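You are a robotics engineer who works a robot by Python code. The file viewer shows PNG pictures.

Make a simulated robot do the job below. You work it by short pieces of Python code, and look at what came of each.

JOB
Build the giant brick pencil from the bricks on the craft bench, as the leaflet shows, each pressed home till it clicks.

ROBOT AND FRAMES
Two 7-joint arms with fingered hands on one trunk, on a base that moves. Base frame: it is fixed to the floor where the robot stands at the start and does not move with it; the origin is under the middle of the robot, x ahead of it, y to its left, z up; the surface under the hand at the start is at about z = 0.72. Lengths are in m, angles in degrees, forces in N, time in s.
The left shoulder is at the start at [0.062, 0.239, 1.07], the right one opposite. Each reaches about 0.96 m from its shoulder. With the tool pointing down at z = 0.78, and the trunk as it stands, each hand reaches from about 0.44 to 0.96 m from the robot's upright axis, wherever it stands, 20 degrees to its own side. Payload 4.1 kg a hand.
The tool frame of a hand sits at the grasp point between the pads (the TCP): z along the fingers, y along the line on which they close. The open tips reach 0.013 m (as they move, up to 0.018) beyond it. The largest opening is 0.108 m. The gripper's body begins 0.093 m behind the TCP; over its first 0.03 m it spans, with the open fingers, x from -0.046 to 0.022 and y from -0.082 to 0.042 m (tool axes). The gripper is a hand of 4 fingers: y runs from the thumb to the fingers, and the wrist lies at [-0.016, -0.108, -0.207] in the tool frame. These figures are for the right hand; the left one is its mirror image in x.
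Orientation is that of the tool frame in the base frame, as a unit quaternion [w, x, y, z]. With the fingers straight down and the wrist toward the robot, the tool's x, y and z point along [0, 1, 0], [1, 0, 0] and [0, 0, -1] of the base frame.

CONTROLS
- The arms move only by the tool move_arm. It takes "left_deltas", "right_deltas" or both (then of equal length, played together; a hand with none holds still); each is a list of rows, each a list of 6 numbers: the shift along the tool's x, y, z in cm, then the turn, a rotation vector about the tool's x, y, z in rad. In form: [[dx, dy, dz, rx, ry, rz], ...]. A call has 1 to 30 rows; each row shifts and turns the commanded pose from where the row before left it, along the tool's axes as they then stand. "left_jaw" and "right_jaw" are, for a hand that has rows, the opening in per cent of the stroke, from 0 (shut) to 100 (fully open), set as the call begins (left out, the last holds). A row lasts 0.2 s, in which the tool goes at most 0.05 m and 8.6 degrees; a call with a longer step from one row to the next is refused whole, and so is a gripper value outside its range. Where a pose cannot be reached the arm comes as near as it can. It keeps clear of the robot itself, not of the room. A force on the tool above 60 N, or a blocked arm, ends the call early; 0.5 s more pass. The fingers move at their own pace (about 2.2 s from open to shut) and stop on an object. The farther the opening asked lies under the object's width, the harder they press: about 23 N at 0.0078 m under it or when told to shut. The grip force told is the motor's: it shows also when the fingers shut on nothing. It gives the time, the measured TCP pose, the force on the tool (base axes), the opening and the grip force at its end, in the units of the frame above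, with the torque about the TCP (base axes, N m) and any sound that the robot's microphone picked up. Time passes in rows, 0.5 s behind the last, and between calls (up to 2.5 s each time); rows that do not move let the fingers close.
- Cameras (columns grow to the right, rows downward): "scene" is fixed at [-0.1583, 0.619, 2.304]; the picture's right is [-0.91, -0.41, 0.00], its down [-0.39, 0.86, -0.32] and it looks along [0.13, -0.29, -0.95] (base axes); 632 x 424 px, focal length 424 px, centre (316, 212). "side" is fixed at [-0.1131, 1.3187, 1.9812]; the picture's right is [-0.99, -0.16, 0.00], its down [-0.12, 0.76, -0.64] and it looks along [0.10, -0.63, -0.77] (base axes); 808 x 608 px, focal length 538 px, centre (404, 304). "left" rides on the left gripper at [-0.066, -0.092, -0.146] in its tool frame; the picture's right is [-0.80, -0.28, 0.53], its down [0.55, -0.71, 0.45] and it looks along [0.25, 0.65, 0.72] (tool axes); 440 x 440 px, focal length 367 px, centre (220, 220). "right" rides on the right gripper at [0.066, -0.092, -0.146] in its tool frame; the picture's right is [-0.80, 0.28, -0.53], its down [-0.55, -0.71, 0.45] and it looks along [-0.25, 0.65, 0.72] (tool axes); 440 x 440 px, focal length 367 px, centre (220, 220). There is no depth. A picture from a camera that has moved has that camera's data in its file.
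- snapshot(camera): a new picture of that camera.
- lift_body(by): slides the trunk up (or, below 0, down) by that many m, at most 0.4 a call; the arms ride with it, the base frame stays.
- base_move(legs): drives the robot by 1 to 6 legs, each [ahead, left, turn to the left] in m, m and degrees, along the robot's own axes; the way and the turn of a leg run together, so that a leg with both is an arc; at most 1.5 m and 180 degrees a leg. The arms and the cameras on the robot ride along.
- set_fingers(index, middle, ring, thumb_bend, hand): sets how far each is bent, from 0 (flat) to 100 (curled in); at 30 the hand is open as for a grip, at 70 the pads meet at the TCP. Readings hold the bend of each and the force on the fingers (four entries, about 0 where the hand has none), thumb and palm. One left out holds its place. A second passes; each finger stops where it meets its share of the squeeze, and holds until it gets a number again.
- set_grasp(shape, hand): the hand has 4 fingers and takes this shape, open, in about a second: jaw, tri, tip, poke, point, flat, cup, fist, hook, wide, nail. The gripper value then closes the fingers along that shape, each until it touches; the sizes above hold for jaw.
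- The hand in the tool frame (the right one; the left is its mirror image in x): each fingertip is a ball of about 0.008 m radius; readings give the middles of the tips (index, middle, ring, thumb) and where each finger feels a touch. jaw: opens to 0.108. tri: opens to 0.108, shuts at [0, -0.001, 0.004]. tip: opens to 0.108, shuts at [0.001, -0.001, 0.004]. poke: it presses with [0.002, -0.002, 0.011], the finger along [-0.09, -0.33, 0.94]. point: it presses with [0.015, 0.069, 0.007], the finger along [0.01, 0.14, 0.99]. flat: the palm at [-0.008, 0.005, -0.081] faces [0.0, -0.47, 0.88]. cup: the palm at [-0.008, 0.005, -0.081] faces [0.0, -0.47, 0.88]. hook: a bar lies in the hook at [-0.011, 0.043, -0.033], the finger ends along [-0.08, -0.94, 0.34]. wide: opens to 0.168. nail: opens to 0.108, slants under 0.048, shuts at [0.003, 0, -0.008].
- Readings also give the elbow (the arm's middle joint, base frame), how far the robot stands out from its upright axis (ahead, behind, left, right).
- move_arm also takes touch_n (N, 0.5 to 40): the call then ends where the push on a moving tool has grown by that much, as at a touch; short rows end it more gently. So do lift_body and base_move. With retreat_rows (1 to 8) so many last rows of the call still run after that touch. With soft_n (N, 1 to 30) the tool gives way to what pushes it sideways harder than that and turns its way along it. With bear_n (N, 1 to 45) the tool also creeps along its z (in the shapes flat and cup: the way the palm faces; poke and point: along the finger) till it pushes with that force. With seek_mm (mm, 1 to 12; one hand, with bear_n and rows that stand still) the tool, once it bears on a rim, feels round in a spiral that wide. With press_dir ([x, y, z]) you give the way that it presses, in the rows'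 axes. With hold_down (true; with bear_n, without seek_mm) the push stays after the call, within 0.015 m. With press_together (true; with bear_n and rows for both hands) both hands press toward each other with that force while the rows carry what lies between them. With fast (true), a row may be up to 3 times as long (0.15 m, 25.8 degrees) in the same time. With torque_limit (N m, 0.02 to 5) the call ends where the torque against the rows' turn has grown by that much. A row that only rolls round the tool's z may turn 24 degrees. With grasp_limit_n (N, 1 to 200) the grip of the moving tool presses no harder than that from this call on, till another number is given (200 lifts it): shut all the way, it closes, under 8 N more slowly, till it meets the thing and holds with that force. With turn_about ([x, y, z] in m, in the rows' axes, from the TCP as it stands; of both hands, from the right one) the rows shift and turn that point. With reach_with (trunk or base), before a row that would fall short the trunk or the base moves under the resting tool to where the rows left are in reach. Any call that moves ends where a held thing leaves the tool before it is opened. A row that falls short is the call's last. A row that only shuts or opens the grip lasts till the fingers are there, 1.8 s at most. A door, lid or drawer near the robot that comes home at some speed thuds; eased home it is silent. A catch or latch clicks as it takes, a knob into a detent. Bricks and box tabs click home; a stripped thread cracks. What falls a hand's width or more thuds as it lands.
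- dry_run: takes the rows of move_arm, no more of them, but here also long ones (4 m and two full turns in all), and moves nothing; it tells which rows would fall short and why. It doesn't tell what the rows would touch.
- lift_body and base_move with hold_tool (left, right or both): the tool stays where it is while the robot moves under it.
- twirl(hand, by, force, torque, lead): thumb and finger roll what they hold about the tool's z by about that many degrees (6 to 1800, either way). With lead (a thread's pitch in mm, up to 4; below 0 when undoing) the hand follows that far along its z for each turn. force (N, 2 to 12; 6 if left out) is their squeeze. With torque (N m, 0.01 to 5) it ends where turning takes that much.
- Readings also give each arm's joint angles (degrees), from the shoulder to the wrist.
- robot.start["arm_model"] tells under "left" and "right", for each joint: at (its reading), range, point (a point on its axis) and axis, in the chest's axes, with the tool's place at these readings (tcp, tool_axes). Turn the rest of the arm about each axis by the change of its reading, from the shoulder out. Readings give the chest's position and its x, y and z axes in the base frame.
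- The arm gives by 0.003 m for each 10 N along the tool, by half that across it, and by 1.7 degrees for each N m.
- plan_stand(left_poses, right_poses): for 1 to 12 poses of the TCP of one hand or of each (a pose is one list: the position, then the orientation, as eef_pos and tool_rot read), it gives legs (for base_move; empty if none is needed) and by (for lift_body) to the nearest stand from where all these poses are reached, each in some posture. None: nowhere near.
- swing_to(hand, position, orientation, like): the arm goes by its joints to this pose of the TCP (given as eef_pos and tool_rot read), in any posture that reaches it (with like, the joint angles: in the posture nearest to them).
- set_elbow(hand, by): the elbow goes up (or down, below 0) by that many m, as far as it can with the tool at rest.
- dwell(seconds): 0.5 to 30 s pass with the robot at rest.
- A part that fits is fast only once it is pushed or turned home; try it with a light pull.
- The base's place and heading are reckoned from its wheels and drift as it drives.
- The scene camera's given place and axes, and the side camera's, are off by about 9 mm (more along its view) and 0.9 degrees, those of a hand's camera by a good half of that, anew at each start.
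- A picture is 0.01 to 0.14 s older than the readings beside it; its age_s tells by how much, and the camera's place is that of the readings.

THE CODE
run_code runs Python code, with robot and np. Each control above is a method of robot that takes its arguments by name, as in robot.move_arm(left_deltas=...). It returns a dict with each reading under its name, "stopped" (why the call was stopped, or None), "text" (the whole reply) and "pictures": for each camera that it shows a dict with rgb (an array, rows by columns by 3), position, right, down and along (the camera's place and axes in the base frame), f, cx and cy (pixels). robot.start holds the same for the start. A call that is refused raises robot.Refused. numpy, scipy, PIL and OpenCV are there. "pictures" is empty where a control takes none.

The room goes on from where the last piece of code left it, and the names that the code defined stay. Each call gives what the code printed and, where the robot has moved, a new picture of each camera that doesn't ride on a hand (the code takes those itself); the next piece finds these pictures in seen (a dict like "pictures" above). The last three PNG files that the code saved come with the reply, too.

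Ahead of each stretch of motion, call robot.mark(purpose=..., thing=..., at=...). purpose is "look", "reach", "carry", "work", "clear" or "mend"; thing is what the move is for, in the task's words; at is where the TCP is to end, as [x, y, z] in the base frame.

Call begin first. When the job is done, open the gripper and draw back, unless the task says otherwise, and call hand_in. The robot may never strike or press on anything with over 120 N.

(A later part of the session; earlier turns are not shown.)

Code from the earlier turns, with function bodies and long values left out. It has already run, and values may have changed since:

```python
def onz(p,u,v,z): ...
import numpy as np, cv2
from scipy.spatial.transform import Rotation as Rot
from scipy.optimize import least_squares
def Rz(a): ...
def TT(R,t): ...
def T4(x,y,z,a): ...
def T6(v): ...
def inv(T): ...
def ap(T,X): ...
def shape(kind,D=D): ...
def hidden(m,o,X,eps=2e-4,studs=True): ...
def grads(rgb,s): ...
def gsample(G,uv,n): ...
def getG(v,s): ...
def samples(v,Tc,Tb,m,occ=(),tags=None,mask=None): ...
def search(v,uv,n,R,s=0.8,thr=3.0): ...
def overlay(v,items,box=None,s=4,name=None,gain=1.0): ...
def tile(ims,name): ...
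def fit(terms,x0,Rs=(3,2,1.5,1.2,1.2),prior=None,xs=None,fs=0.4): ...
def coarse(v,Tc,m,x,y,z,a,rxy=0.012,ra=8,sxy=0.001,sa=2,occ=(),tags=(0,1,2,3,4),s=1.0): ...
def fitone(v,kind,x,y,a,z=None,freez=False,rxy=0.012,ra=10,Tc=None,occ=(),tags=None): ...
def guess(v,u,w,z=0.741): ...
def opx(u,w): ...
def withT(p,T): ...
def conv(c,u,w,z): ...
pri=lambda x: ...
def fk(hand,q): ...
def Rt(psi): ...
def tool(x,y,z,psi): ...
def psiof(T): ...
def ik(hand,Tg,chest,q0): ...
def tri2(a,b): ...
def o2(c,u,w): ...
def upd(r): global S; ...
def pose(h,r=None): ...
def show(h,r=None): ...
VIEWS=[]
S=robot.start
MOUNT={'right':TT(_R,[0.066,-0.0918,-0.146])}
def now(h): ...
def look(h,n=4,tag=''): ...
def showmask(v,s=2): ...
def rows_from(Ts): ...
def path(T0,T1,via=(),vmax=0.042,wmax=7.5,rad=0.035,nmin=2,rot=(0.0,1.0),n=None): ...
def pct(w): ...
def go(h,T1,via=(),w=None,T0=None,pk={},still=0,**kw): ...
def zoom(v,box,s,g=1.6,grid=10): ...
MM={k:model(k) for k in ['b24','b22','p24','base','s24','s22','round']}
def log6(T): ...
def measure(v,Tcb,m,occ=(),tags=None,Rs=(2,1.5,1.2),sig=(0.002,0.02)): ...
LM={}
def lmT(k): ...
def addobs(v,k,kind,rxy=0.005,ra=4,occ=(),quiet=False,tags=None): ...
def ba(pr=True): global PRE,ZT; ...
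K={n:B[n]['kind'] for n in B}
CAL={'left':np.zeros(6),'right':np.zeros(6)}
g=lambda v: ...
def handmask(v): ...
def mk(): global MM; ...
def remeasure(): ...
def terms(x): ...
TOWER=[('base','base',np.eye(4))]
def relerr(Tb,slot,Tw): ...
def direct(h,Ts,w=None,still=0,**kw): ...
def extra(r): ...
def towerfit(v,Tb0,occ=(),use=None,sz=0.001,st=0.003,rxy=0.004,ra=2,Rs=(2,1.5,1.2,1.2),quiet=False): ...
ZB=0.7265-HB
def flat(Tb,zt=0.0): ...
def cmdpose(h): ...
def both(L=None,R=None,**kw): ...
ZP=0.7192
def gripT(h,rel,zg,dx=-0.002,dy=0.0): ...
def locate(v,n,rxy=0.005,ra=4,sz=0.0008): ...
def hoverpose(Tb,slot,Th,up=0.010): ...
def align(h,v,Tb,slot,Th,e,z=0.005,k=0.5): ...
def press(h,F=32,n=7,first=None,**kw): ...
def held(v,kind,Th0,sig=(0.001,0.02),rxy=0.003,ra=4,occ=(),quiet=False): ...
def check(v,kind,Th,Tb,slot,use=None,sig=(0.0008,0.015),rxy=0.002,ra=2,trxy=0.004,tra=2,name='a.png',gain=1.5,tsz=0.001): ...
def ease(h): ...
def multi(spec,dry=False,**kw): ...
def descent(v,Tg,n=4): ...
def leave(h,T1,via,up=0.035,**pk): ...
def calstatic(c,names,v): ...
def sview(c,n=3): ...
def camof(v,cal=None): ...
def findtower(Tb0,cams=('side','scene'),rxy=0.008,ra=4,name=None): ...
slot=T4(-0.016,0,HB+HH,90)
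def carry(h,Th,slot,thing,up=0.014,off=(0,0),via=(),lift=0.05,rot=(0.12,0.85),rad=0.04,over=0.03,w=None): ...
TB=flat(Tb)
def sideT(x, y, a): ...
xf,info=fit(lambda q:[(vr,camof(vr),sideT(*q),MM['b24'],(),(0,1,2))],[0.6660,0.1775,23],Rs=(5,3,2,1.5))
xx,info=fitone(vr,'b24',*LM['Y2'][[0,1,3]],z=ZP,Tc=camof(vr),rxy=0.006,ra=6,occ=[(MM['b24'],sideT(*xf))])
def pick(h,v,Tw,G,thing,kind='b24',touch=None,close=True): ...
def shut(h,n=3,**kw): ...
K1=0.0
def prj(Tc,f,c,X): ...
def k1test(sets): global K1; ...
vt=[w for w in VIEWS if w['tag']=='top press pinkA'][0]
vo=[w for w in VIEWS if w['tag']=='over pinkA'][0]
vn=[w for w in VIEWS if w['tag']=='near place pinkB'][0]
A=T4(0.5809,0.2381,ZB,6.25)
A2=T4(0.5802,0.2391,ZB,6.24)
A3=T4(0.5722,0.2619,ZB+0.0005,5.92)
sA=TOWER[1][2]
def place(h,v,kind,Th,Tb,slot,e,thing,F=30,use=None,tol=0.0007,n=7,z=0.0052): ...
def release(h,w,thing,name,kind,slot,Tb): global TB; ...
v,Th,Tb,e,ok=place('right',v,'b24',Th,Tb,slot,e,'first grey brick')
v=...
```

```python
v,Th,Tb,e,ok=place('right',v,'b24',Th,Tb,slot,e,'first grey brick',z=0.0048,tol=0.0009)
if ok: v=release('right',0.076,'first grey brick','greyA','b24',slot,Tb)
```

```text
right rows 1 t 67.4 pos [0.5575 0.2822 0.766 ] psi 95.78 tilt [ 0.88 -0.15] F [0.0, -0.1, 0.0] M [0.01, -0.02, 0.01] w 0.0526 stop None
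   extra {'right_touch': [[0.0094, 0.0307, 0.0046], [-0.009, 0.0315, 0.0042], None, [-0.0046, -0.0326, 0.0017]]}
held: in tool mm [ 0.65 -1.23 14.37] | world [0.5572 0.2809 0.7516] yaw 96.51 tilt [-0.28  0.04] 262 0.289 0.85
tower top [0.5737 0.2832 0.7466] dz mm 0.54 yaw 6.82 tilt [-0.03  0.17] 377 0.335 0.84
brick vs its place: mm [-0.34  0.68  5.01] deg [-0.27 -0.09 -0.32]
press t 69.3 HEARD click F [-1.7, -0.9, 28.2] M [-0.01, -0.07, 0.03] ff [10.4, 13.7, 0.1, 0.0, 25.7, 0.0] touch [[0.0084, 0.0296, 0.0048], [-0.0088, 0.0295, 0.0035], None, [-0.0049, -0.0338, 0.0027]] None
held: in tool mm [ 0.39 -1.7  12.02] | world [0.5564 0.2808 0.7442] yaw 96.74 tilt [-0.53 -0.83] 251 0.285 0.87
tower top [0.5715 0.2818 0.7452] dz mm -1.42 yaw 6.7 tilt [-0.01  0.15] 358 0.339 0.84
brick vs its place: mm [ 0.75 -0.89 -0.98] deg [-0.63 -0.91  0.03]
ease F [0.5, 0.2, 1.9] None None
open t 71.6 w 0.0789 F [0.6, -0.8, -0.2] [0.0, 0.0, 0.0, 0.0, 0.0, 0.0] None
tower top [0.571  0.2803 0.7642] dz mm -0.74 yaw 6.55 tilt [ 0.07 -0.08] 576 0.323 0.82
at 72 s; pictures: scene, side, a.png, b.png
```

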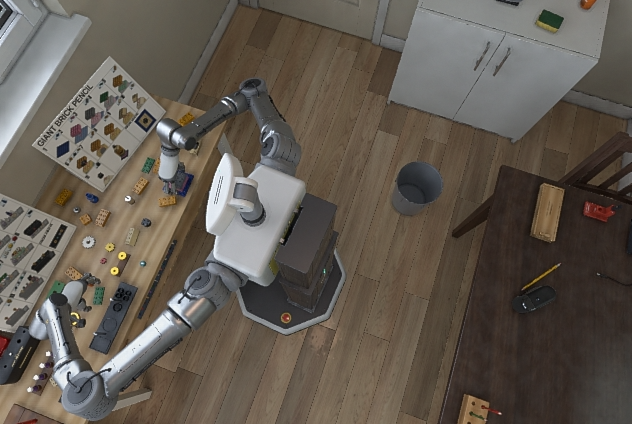

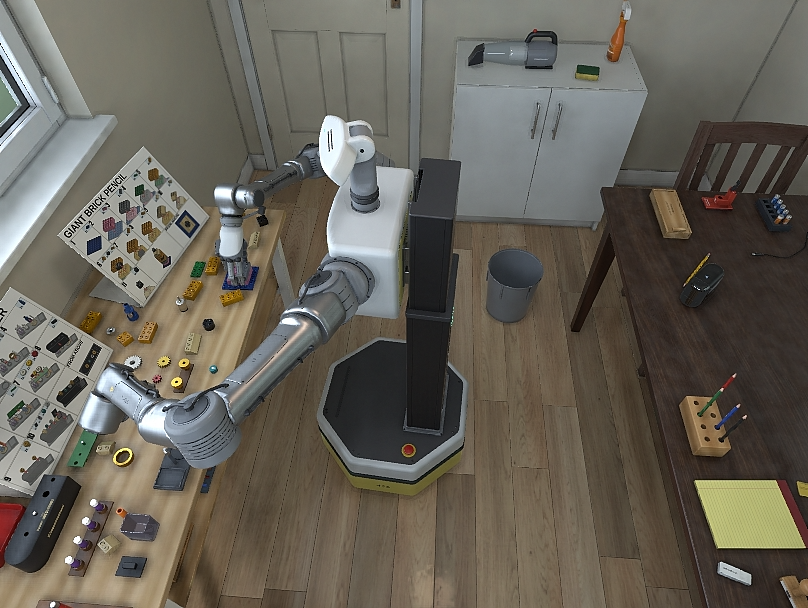

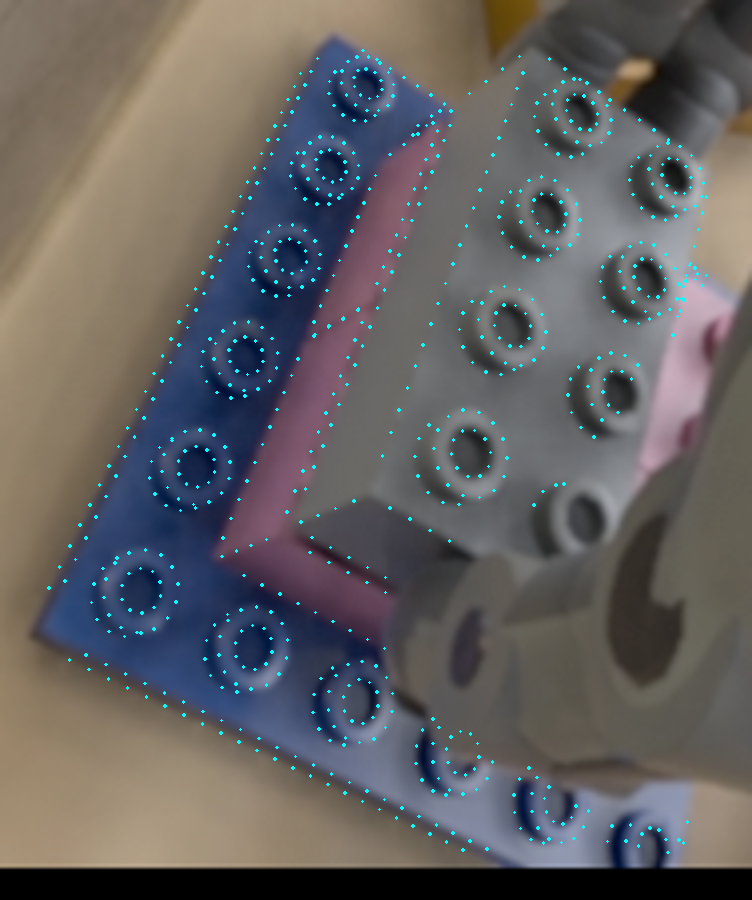

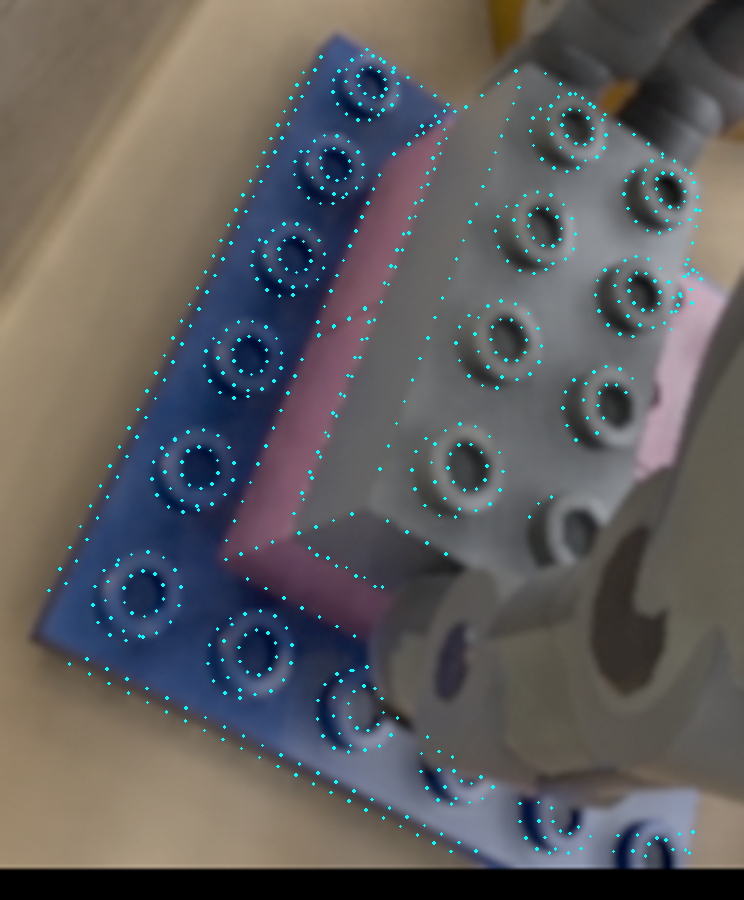

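```python
a=xf[2]; nvec=np.array([np.cos(np.radians(a)),np.sin(np.radians(a)),0]); tipi=np.array(S['right_fingertips'][0]); print(tipi)
def tipto(p,psi): T=tool(0,0,0,psi); T[:3,3]=np.array(p)-T[:3,:3]@tipi; return T
piv=np.array([xf[0],xf[1],ZP])
Tpre=tipto(piv+nvec*(0.0267+0.005)+[0,0,0.032],a+90); print(Tpre[:3,3])
robot.mark(purpose='mend',thing='fallen grey brick',at=list(Tpre[:3,3]))
T0=now('right')
Ts=path(T0,Tpre,via=[[T0[0,3],T0[1,3],0.805],[Tpre[0,3],Tpre[1,3],0.805]],rad=0.018,rot=(0.25,0.8))
r=multi({'right':(Ts,None)})
v=look('right',4,'pre tip')
xf2,info=fit(lambda q:[(v,camof(v),sideT(*q),MM['b24'],(),(0,1,2))],xf,Rs=(5,3,2,1.5)); print(xf2,info['med'],info['inl'])
print('tip in brick frame mm',(ap(inv(sideT(*xf2))@v['tl'],v['tips'][0])*1000).round(1))
overlay(v,[(camof(v),sideT(*xf2),MM['b24'])],box=(100,120,340,360),s=4,name='a.png',gain=1.5)
```

```text
[0.0104 0.0465 0.0041]
[0.72393407 0.15047809 0.7553    ]
right rows 9 t 73.8 pos [0.7255 0.1497 0.757 ] err mm [ 1.6 -0.8  1.7] psi 113.66 tilt [-0.36  0.  ] F [-1.0, -0.4, 0.1] w 0.0773 q [ 55.  45. -41.  80. 103. -92. -74.]
stop None heard None
[ 0.66552999  0.17764043 23.01554706] 0.321 0.66
tip in brick frame mm [-2.8 16.7 34.4]
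at 74 s; pictures: scene, side, a.png
```

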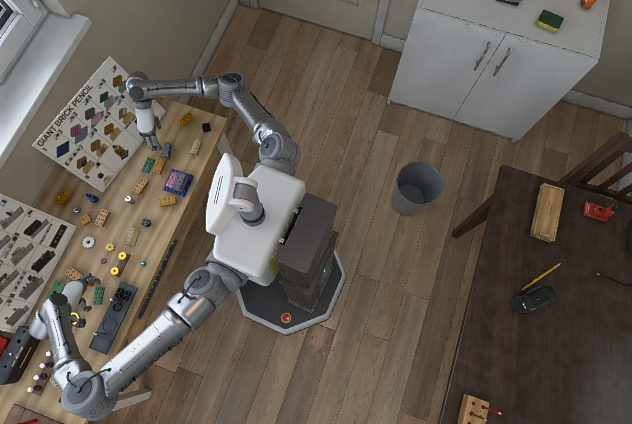

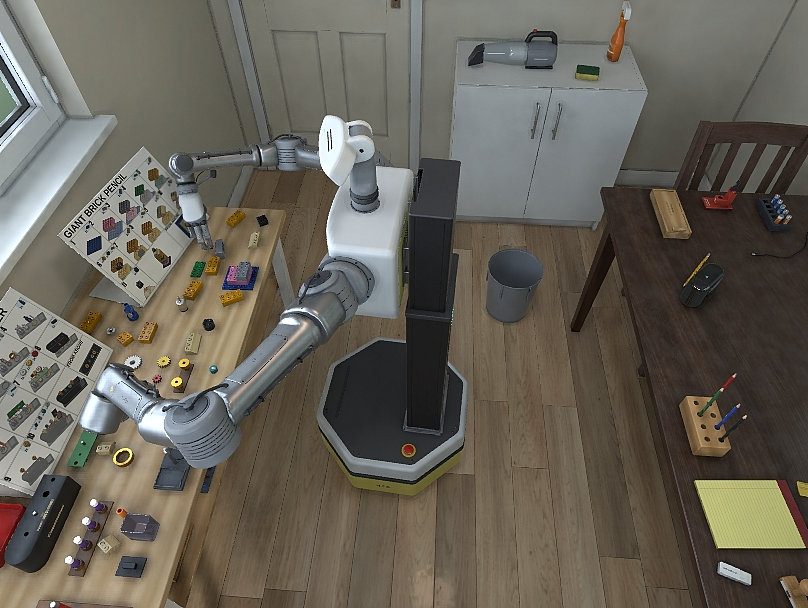

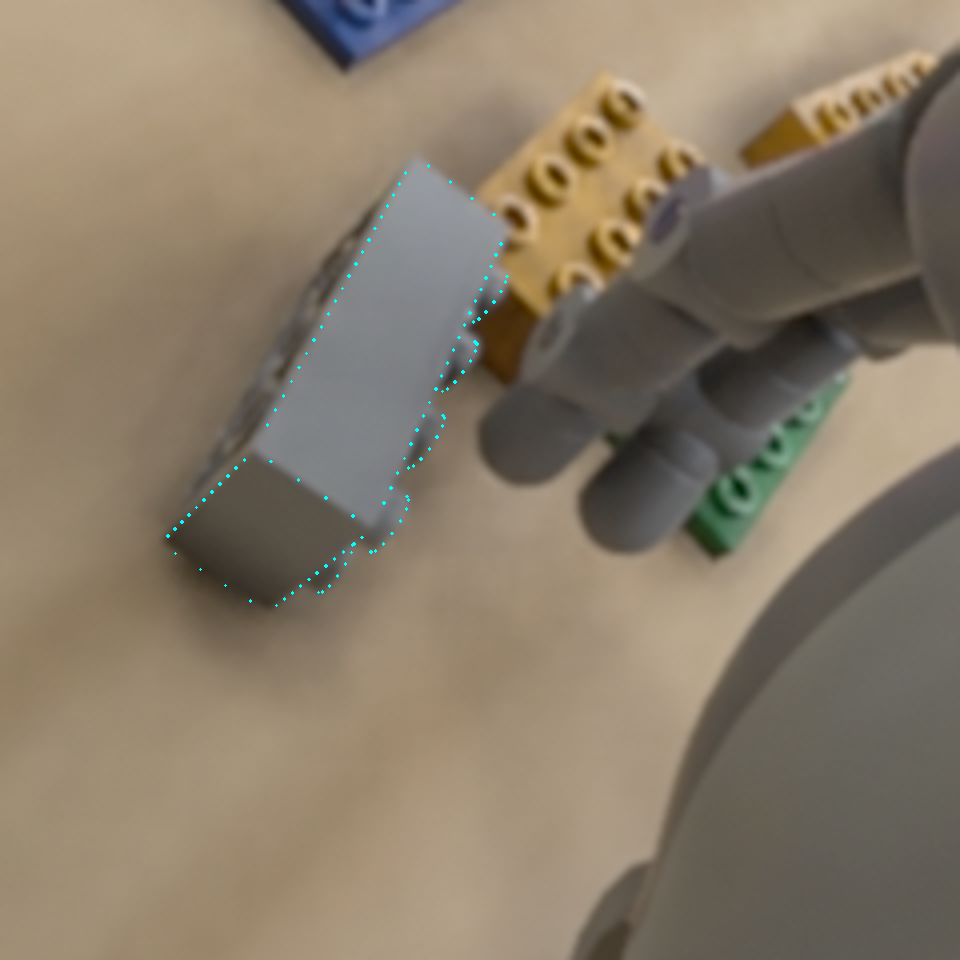

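```python
a=xf2[2]; nvec=np.array([np.cos(np.radians(a)),np.sin(np.radians(a)),0]); piv=np.array([xf2[0],xf2[1],ZP]); psi=psiof(v['tl'])
Ts=[v['tl']]+[tipto(piv+nvec*b+[0,0,hh],psi) for b,hh in [(0.0275,0.0302),(0.022,0.0338),(0.0155,0.0365),(0.008,0.0385),(0.000,0.0395),(-0.007,0.040)]]
c=piv-nvec*0.017; Th_=tool(c[0],c[1],0.775,psi)
Ts+=path(Ts[-1],Th_,n=3)[1:]
robot.mark(purpose='mend',thing='fallen grey brick',at=list(Th_[:3,3]))
r=multi({'right':(Ts,None)})
vr=look('right',6,'hover greyB2'); showmask(vr,2).save('a.png')
LM['greyB2']=np.array([c[0],c[1],0,a+90]);K['greyB2']='b24'
Tw=locate(vr,'greyB2',rxy=0.012,ra=12); overlay(vr,[(camof(vr),Tw,MM['b24'])],s=5,name='b.png')
```

```text
right rows 9 t 76.1 pos [0.6494 0.1735 0.7715] err mm [-0.5  2.5 -3.5] psi 113.48 tilt [ 0.24 -0.13] F [-0.4, 0.8, 0.7] w 0.0773 q [ 48.  52. -39. 102. 104. -87. -61.]
stop None heard None
held: in tool mm [ 7.040e+00 -5.000e-02  5.249e+01] | world [0.6432 0.1705 0.7189] yaw 121.03 tilt [-0.    0.01] 87 0.293 0.77
at 76 s; pictures: scene, side, a.png, b.png
```

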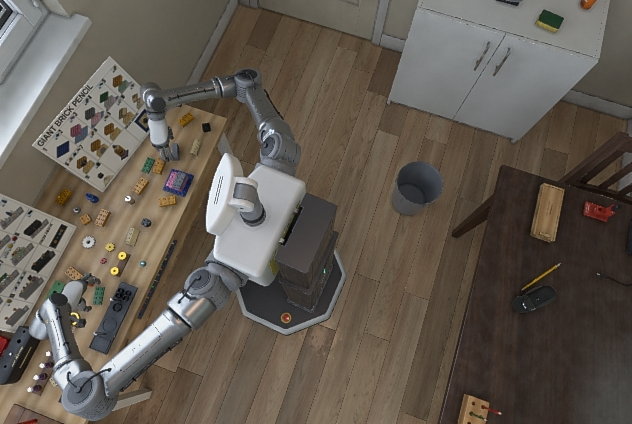

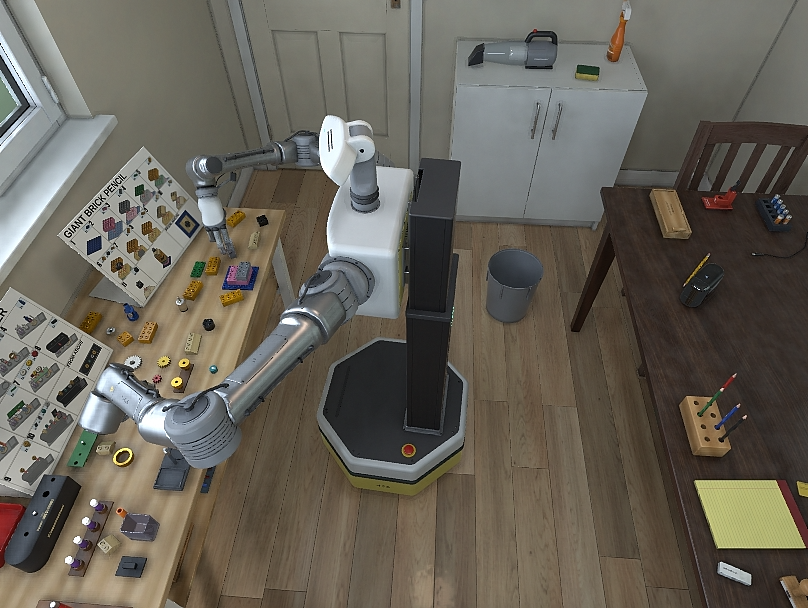

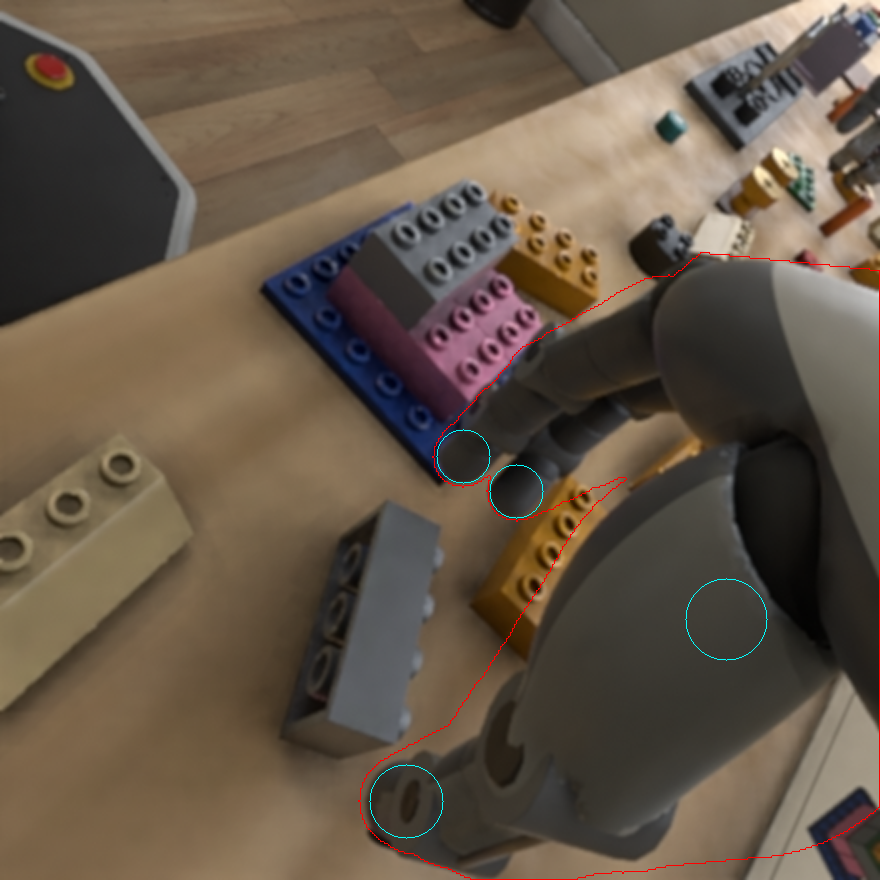

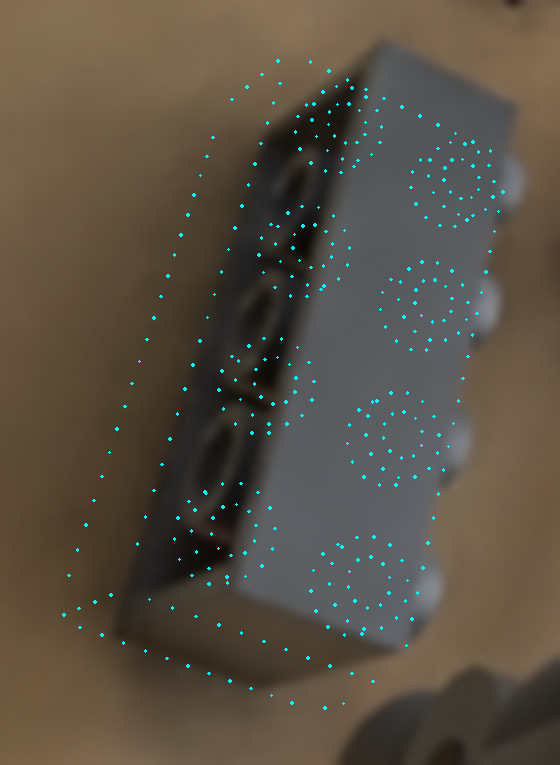

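```python
w_=withT(vr,camof(vr)); pa=onz(w_,330/2,722/2,0.751); pb=onz(w_,388/2,500/2,0.751); c=(pa+pb)/2; a=np.degrees(np.arctan2(*(pb-pa)[[1,0]]))-90; print(c,a)
xf,info=fit(lambda q:[(vr,camof(vr),sideT(*q),MM['b24'],(),(0,1,2))],[c[0],c[1],a],Rs=(4,3,2,1.5)); print(xf,info['med'],info['inl'])
overlay(vr,[(camof(vr),sideT(*xf),MM['b24'])],s=5,name='a.png',gain=1.5)
def Ry(d): return TT(Rot.from_rotvec([0,np.radians(d),0]).as_matrix(),[0,0,0])
Tbk=sideT(*xf); cen=ap(Tbk,[0,0.003,0.0098])
Tpick=tool(*cen,xf[2]+90)@Ry(30)@TT(np.eye(3),[0.0005,0,-0.004]); print(Tpick.round(3))
Gs=inv(Tpick)@Tbk
for t in [[0.0095,0.037,0.0043],[-0.0098,0.037,0.004],[-0.004,-0.038,0.003]]: print('tip in brick mm',(ap(inv(Gs),t)*1000).round(1))
Tset=tool(0.735,0.135,0.735,92)@Ry(-45); Bs=Tset@Gs; corners=ap(Bs,[[x,y,z] for x in(-.032,.032) for y in(-.016,.016) for z in(0,.0192)]); tips=ap(Tset,[[0.0095,0.037,0.0043],[0.0095,0.046,0.0043],[-0.004,-0.038,0.003]])
low=min(corners[:,2].min(),tips[:,2].min()-0.008); print(corners[:,2].min(),tips[:,2]-0.008,'up',Bs[:3,2]); Tset[2,3]+=ZP+0.0025-low; print(Tset[:3,3])
ch=TT(np.array(S['chest axes']).T,S['chest position']); q=np.array(S['right_joint angles'])
def leafdist(p):
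    A=np.array([0.783,0.017,0.726]);u=np.array([0.832,0.44,0.727])-A;w=np.array([0.926,0.006,0.999])-A;n=np.cross(u,w);n/=np.linalg.norm(n);return -(p-A)@n*np.sign(n[0])
for T in (Tpick,Tset):
    q,e_=ik('right',T,ch,q); pts=ap(ch,fk('right',q)[1]); print(q.round(0),round(e_,2),'elbow',pts[3].round(3),'wrist',pts[5].round(3),'leaflet',leafdist(pts[5]).round(3),leafdist(ap(T,[-0.05,-0.02,-0.11])).round(3),'cam',ap(T,[0.066,-0.092,-0.146]).round(3))
tile([zoom(sview('side'),(160,120,280,260),7,g=1.1,grid=20),zoom(sview('scene'),(120,50,230,190),7,g=1.1,grid=20)],'b.png')
```

```text
[0.6355005  0.16515126 0.751     ] 31.60187928231707
[ 0.63368588  0.16413078 31.54695049] 0.271 0.76
[[-0.738 -0.523 -0.426  0.643]
 [-0.453  0.852 -0.262  0.17 ]
 [ 0.5    0.    -0.866  0.742]
 [ 0.     0.     0.     1.   ]]
tip in brick mm [37.   7.7  1. ]
tip in brick mm [37.  -1.7 17.9]
tip in brick mm [-38.    2.1  13.3]
0.7181414913112664 [0.71724193 0.71724193 0.72770711] up [0.25866138 0.00903265 0.96592583]
[0.735      0.135      0.73945807]
[  64.   38.  -58.   70.  116. -107.  -64.] 0.0 elbow [ 0.5   -0.017  0.972] wrist [0.8   0.139 0.913] leaflet 0.084 0.099 cam [0.705 0.1   0.901]
[ 32.  62. -47. 114.  60. -31. -53.] 0.0 elbow [ 0.327 -0.179  0.923] wrist [0.604 0.022 0.897] leaflet 0.238 0.147 cam [0.588 0.038 0.796]
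at 76 s; pictures: a.png, b.png
```

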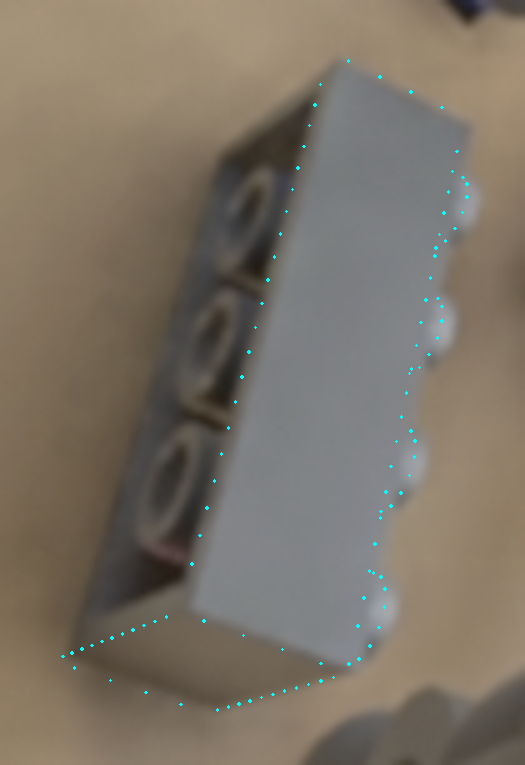

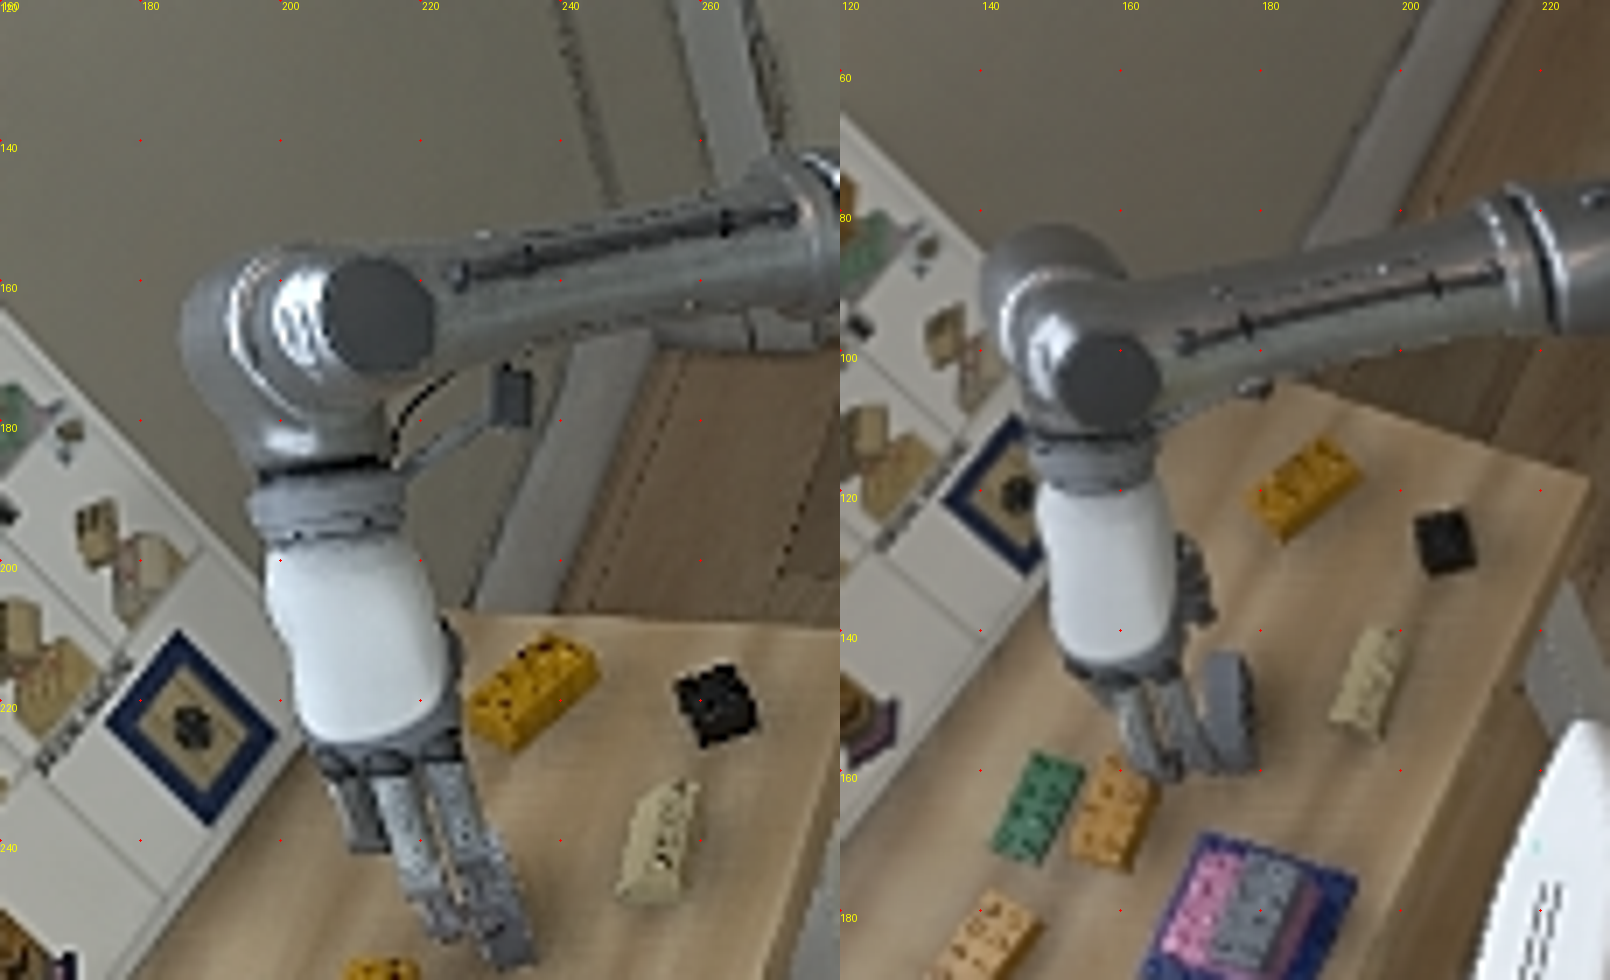

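```python
Tpre=T4(0,0,0.022,0)@Tpick
robot.mark(purpose='mend',thing='fallen grey brick',at=list(Tpick[:3,3]))
r=multi({'right':(path(vr['tl'],Tpre,wmax=6.5),None)},touch_n=12)
v=look('right',6,'pre lean')
xf,info=fit(lambda q:[(v,camof(v),sideT(*q),MM['b24'],(),None)],xf,Rs=(5,3,2,1.5)); print(xf,info['med'],info['inl'])
overlay(v,[(camof(v),sideT(*xf),MM['b24'])],box=(60,160,340,440),s=3.5,name='a.png',gain=1.5)
print('tips in brick mm',(ap(inv(sideT(*xf))@v['tl'],v['tips'][[0,1,3]])*1000).round(1))
```

```text
right rows 7 t 78.1 pos [0.645  0.1702 0.7663] err mm [1.7 0.1 2.5] psi 121.49 tilt [-24.37 -14.78] F [0.5, 0.3, -0.4] w 0.0773 q [  66.   41.  -59.   74.  119. -106.  -62.]
stop None heard None
[ 0.63339182  0.1643996  35.39670485] 0.402 0.69
tips in brick mm [[ 45.1  31.4   5.3]
 [ 43.   23.3  22.5]
 [-48.2  26.1  12.4]]
at 78 s; pictures: scene, side, a.png
```

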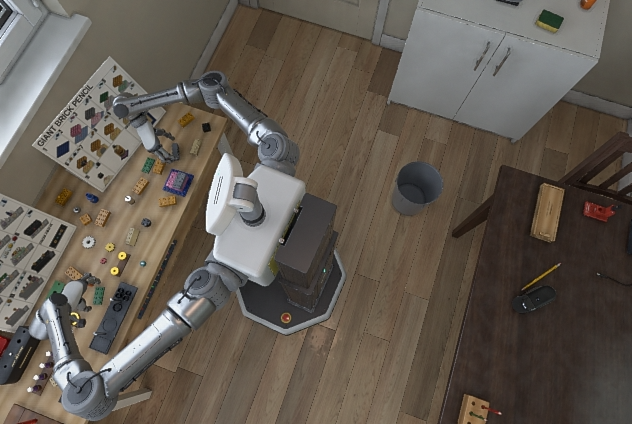

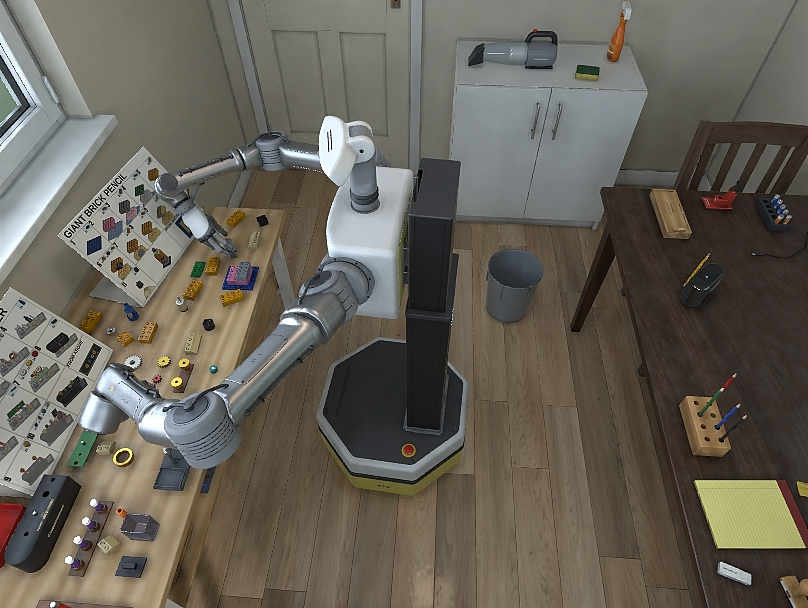

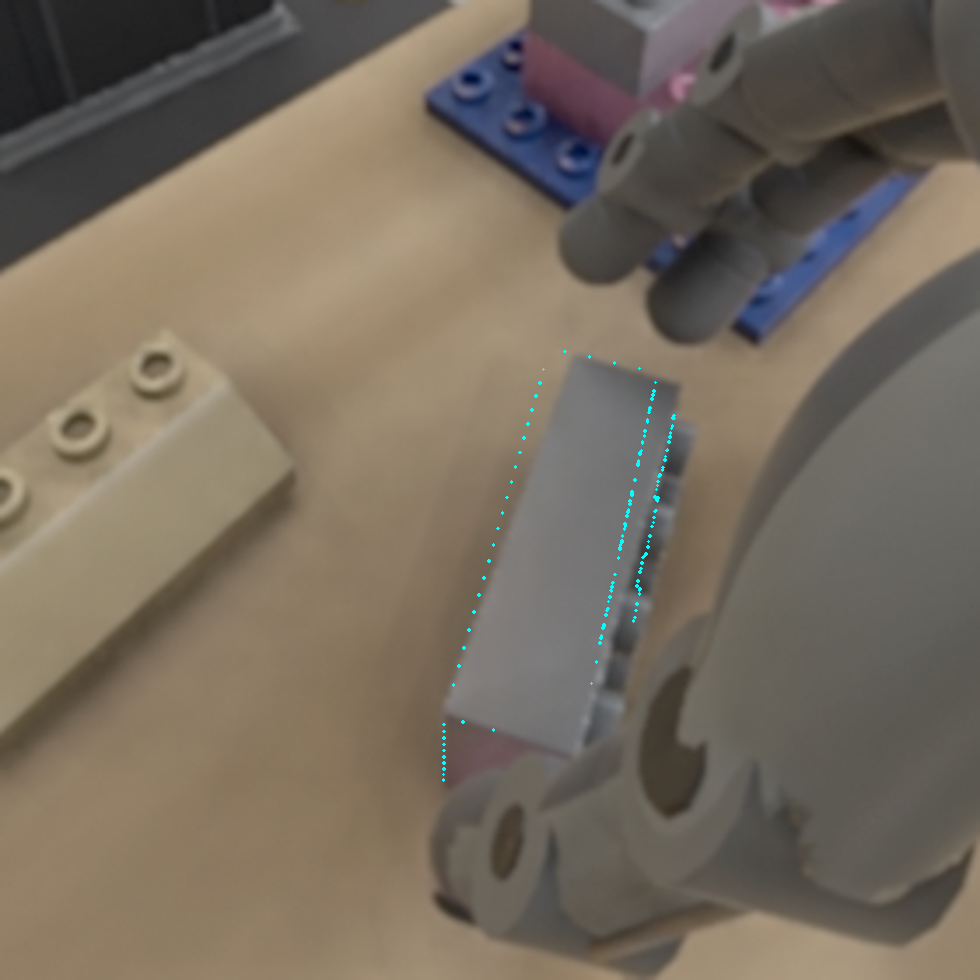

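```python
uv=np.array([[571,354],[681,385],[582,755],[444,712]])/3.5+[60,160]; Xc=np.array([[.0319,.0159,0],[.0319,.0159,.0192],[-.0319,.0159,.0192],[-.0319,.0159,0]])
s=least_squares(lambda q:np.r_[(prj(camof(v),v['f'],(220,220),ap(T4(0,0,q[3],0)@sideT(*q[:3]),Xc))-uv).ravel(),q[3]/0.001],[*xf[:2],31.5,0]); print(s.x,s.fun.round(1))
Tbk=T4(0,0,s.x[3],0)@sideT(*s.x[:3]); print('tips in brick mm',(ap(inv(Tbk)@v['tl'],v['tips'][[0,1,3]])*1000).round(1))
Tg=Tbk@inv(Gs)
r=direct('right',descent(v,Tg),touch_n=6)
v=look('right',6,'at lean')
xg,info=fit(lambda q:[(v,camof(v),T4(0,0,q[3],0)@sideT(*q[:3]),MM['b24'],(),(0,1,2))],s.x,Rs=(4,3,2,1.5),prior=lambda q:q[3]/0.001); print(xg,info['med'],info['inl'])
Tbk=T4(0,0,xg[3],0)@sideT(*xg[:3]); print('tips in brick mm',(ap(inv(Tbk)@v['tl'],v['tips'][[0,1,3]])*1000).round(1))
overlay(v,[(camof(v),Tbk,MM['b24'])],box=(60,160,340,440),s=3.5,name='a.png',gain=1.5)
```

```text
[ 6.34929917e-01  1.66293893e-01  3.20270919e+01 -5.28387483e-04] [ 0.2 -0.6  0.1 -0.7 -0.7  0.5  0.5  0.4 -0.5]
tips in brick mm [[ 44.5  31.9   0.4]
 [ 43.5  23.8  17.6]
 [-48.2  26.7  12.9]]
right rows 4 t 79.7 pos [0.6426 0.1718 0.7404] psi 121.79 tilt [-24.5  -14.95] F [0.4, 0.3, -0.5] M [0.02, -0.03, 0.0] w 0.0773 stop None
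[6.33356799e-01 1.66745544e-01 3.03615558e+01 5.60530056e-04] 0.584 0.5
tips in brick mm [[ 45.9   5.   -1.3]
 [ 45.5  -3.1  16. ]
 [-46.3  -0.4  14.4]]
at 80 s; pictures: scene, side, a.png
```

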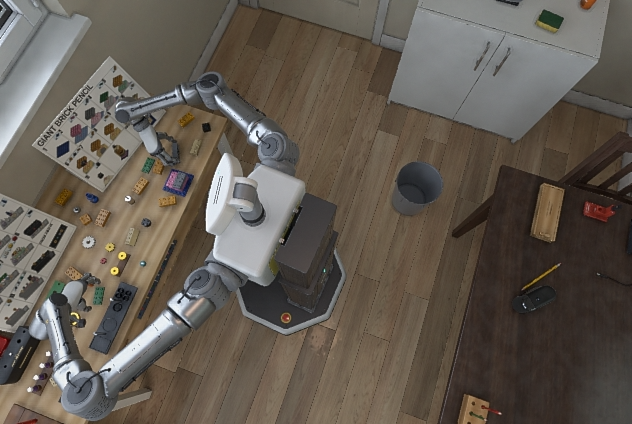

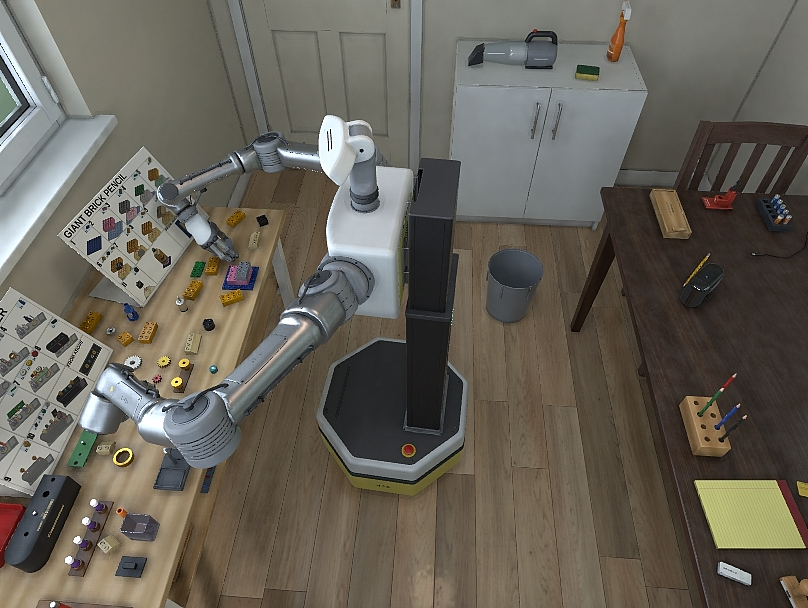

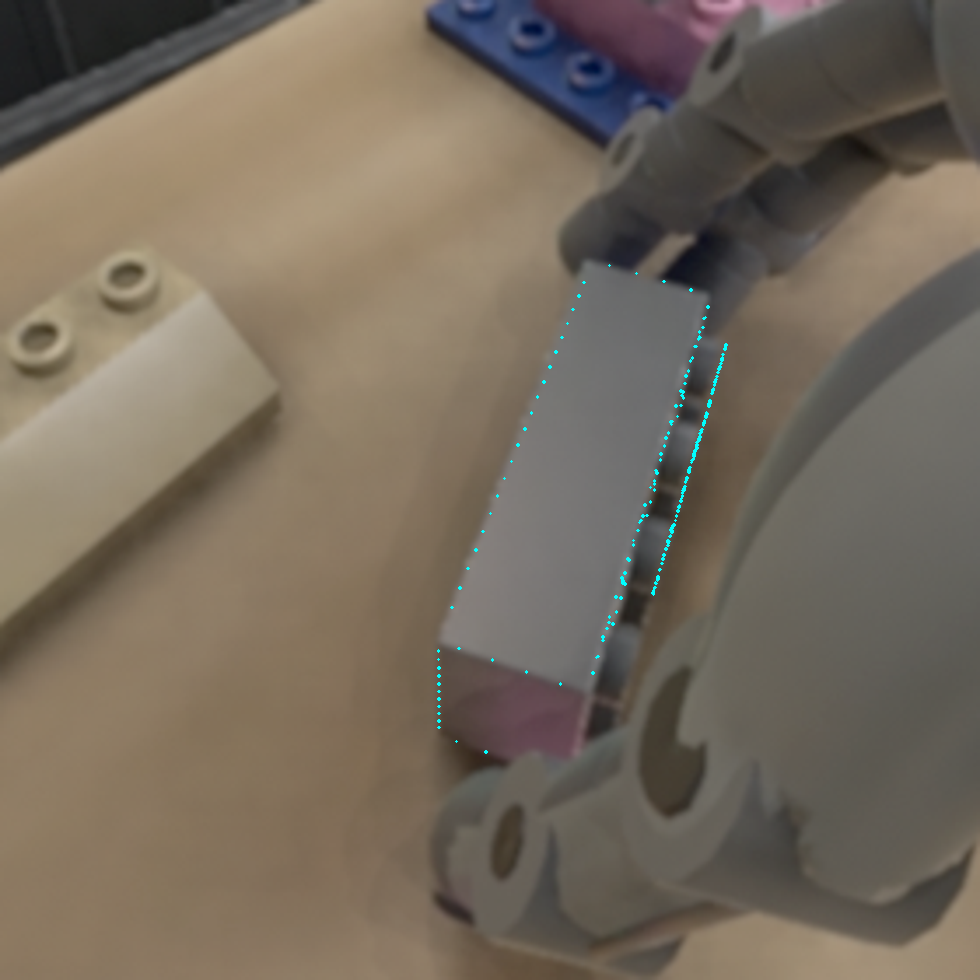

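```python
v=shut('right',n=4,grasp_limit_n=10); print(S['right_fingertips'])
def fit6(v,Th0,Rs=(5,3,2,1.5),tags=(0,1,2),sig=(0.003,0.05)):
    Tc=T6(CAL[v['hand']])@MOUNT[v['hand']]; w=np.r_[[1/sig[0]]*3,[1/sig[1]]*3]*0.8
    x,info=fit(lambda q:[(v,Tc,Th0@T6(q),MM['b24'],(),tags)],np.zeros(6),Rs=Rs,prior=lambda q:q*w,xs=[1e-3]*3+[1e-2]*3); print((x*[1e3,1e3,1e3,57.3,57.3,57.3]).round(1),info['med'],info['inl']); return Th0@T6(x)
Th=fit6(v,inv(v['tl'])@Tbk,sig=(0.002,0.03))
print('tips in brick mm',(ap(inv(Th),v['tips'][[0,1,3]])*1000).round(1))
overlay(v,[(camof(v),v['tl']@Th,MM['b24'])],box=(60,160,340,440),s=3.5,name='a.png',gain=1.5)
```

```text
shut: t 81.6 w 0.0581 forces [4.5, 5.5, 0.0, 0.0, 9.7, 0.1] F [-0.3, 0.0, 0.0] touch [[0.0093, 0.0311, 0.0036], [-0.0102, 0.0308, 0.0039], None, [-0.0044, -0.0328, 0.0029]] None
[[0.0088, 0.0354, 0.0037], [-0.0104, 0.0367, 0.0037], [-0.0273, -0.0064, -0.0667], [-0.004, -0.0391, 0.003]]
[-2.4  3.3  0.4  0.5  0.3  1. ] 0.49 0.59
tips in brick mm [[ 37.3   2.2   0.1]
 [ 38.8  -7.2  16.8]
 [-37.   -2.4  13. ]]
at 82 s; pictures: scene, side, a.png
```

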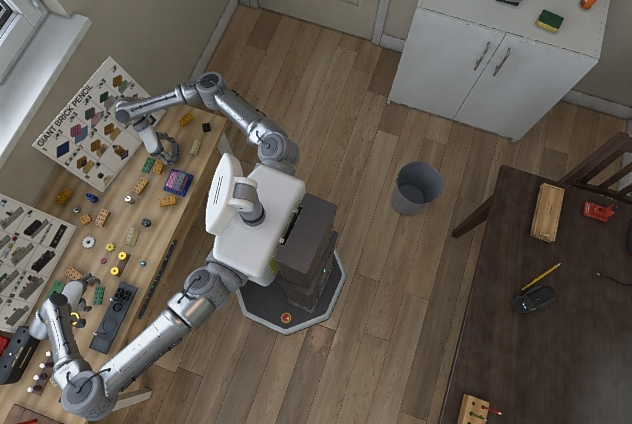

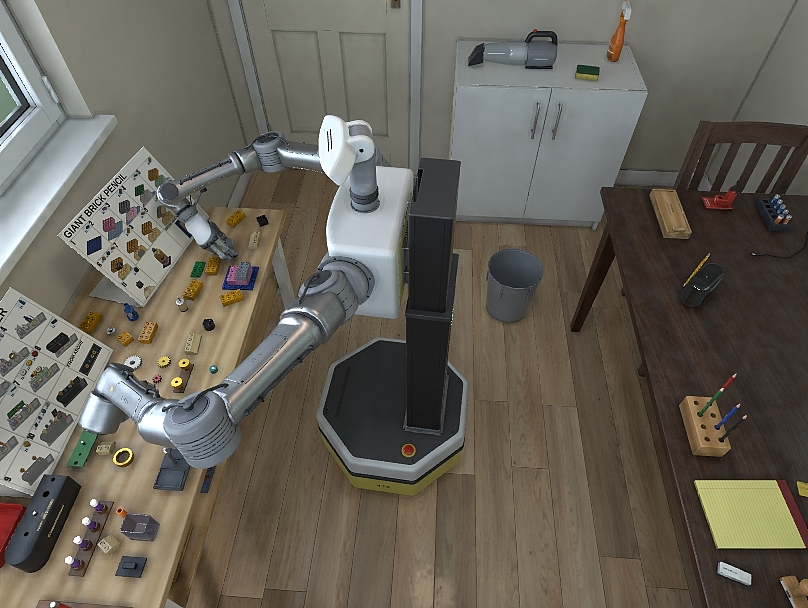

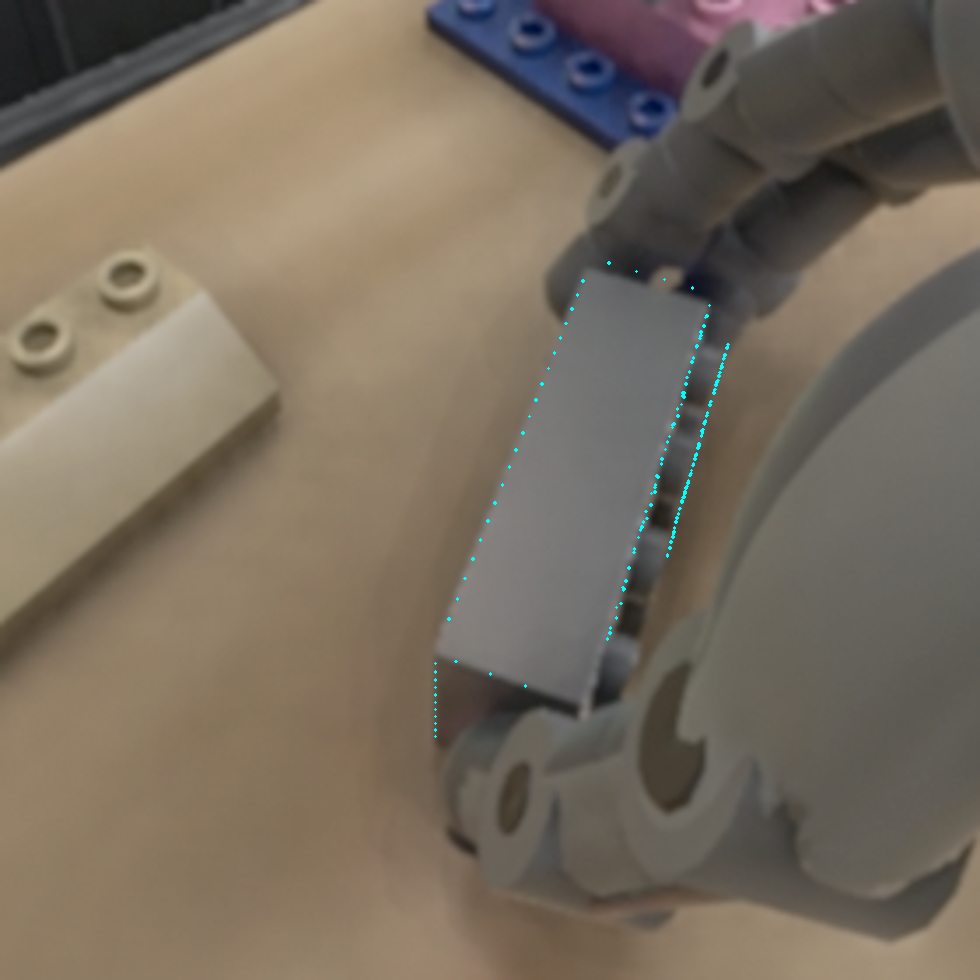

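```python
Th=inv(v['tl'])@Tbk@T4(-0.0012,0,0,0)
Tset=tool(0.735,0.135,0.735,92)@Ry(-46); Bs=Tset@Th; corners=ap(Bs,[[x,y,z] for x in(-.032,.032) for y in(-.016,.016) for z in(0,.0192)]); tips=ap(Tset,v['tips'][[0,1,3]])
low=min(corners[:,2].min(),tips[:,2].min()-0.008); print(corners[:,2].min(),tips[:,2]-0.008,'up',Bs[:3,2]); Tset[2,3]+=ZP-low
T0=v['tl']; Ta=T4(0,0,0.008,0)@Tset
Ts=path(T0,Ta,via=[T0[:3,3]+[0,0,0.034],Tset[:3,3]+[0,0,0.036]],rad=0.015,rot=(0.1,0.85),wmax=7)
q=np.array(S['right_joint angles']); 
print(min(leafdist(ap(T,[-0.016,-0.108,-0.207])) for T in Ts),min(ap(T,[0.066,-0.092,-0.146])[2] for T in Ts))
robot.mark(purpose='mend',thing='fallen grey brick',at=list(Tset[:3,3]))
r=multi({'right':(Ts,None)}); print(r['right_finger forces'])
v=look('right',4,'pre set'); showmask(v,2).save('a.png')
```

```text
0.7188389777198039 [0.71809957 0.7319109  0.72779338] up [ 0.24233784 -0.01668498  0.97004844]
0.08397427792681285 0.7980441214783409
right rows 15 t 85.9 pos [0.7339 0.1362 0.7455] err mm [-1.1  1.2  1.4] psi 92.36 tilt [41.11  1.29] F [0.5, -0.4, 1.0] w 0.0577 q [ 34.  64. -50. 116.  57. -28. -50.]
stop None heard None
[4.0, 5.8, 0.1, 0.1, 9.8, 0.0]
at 86 s; pictures: scene, side, a.png
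```

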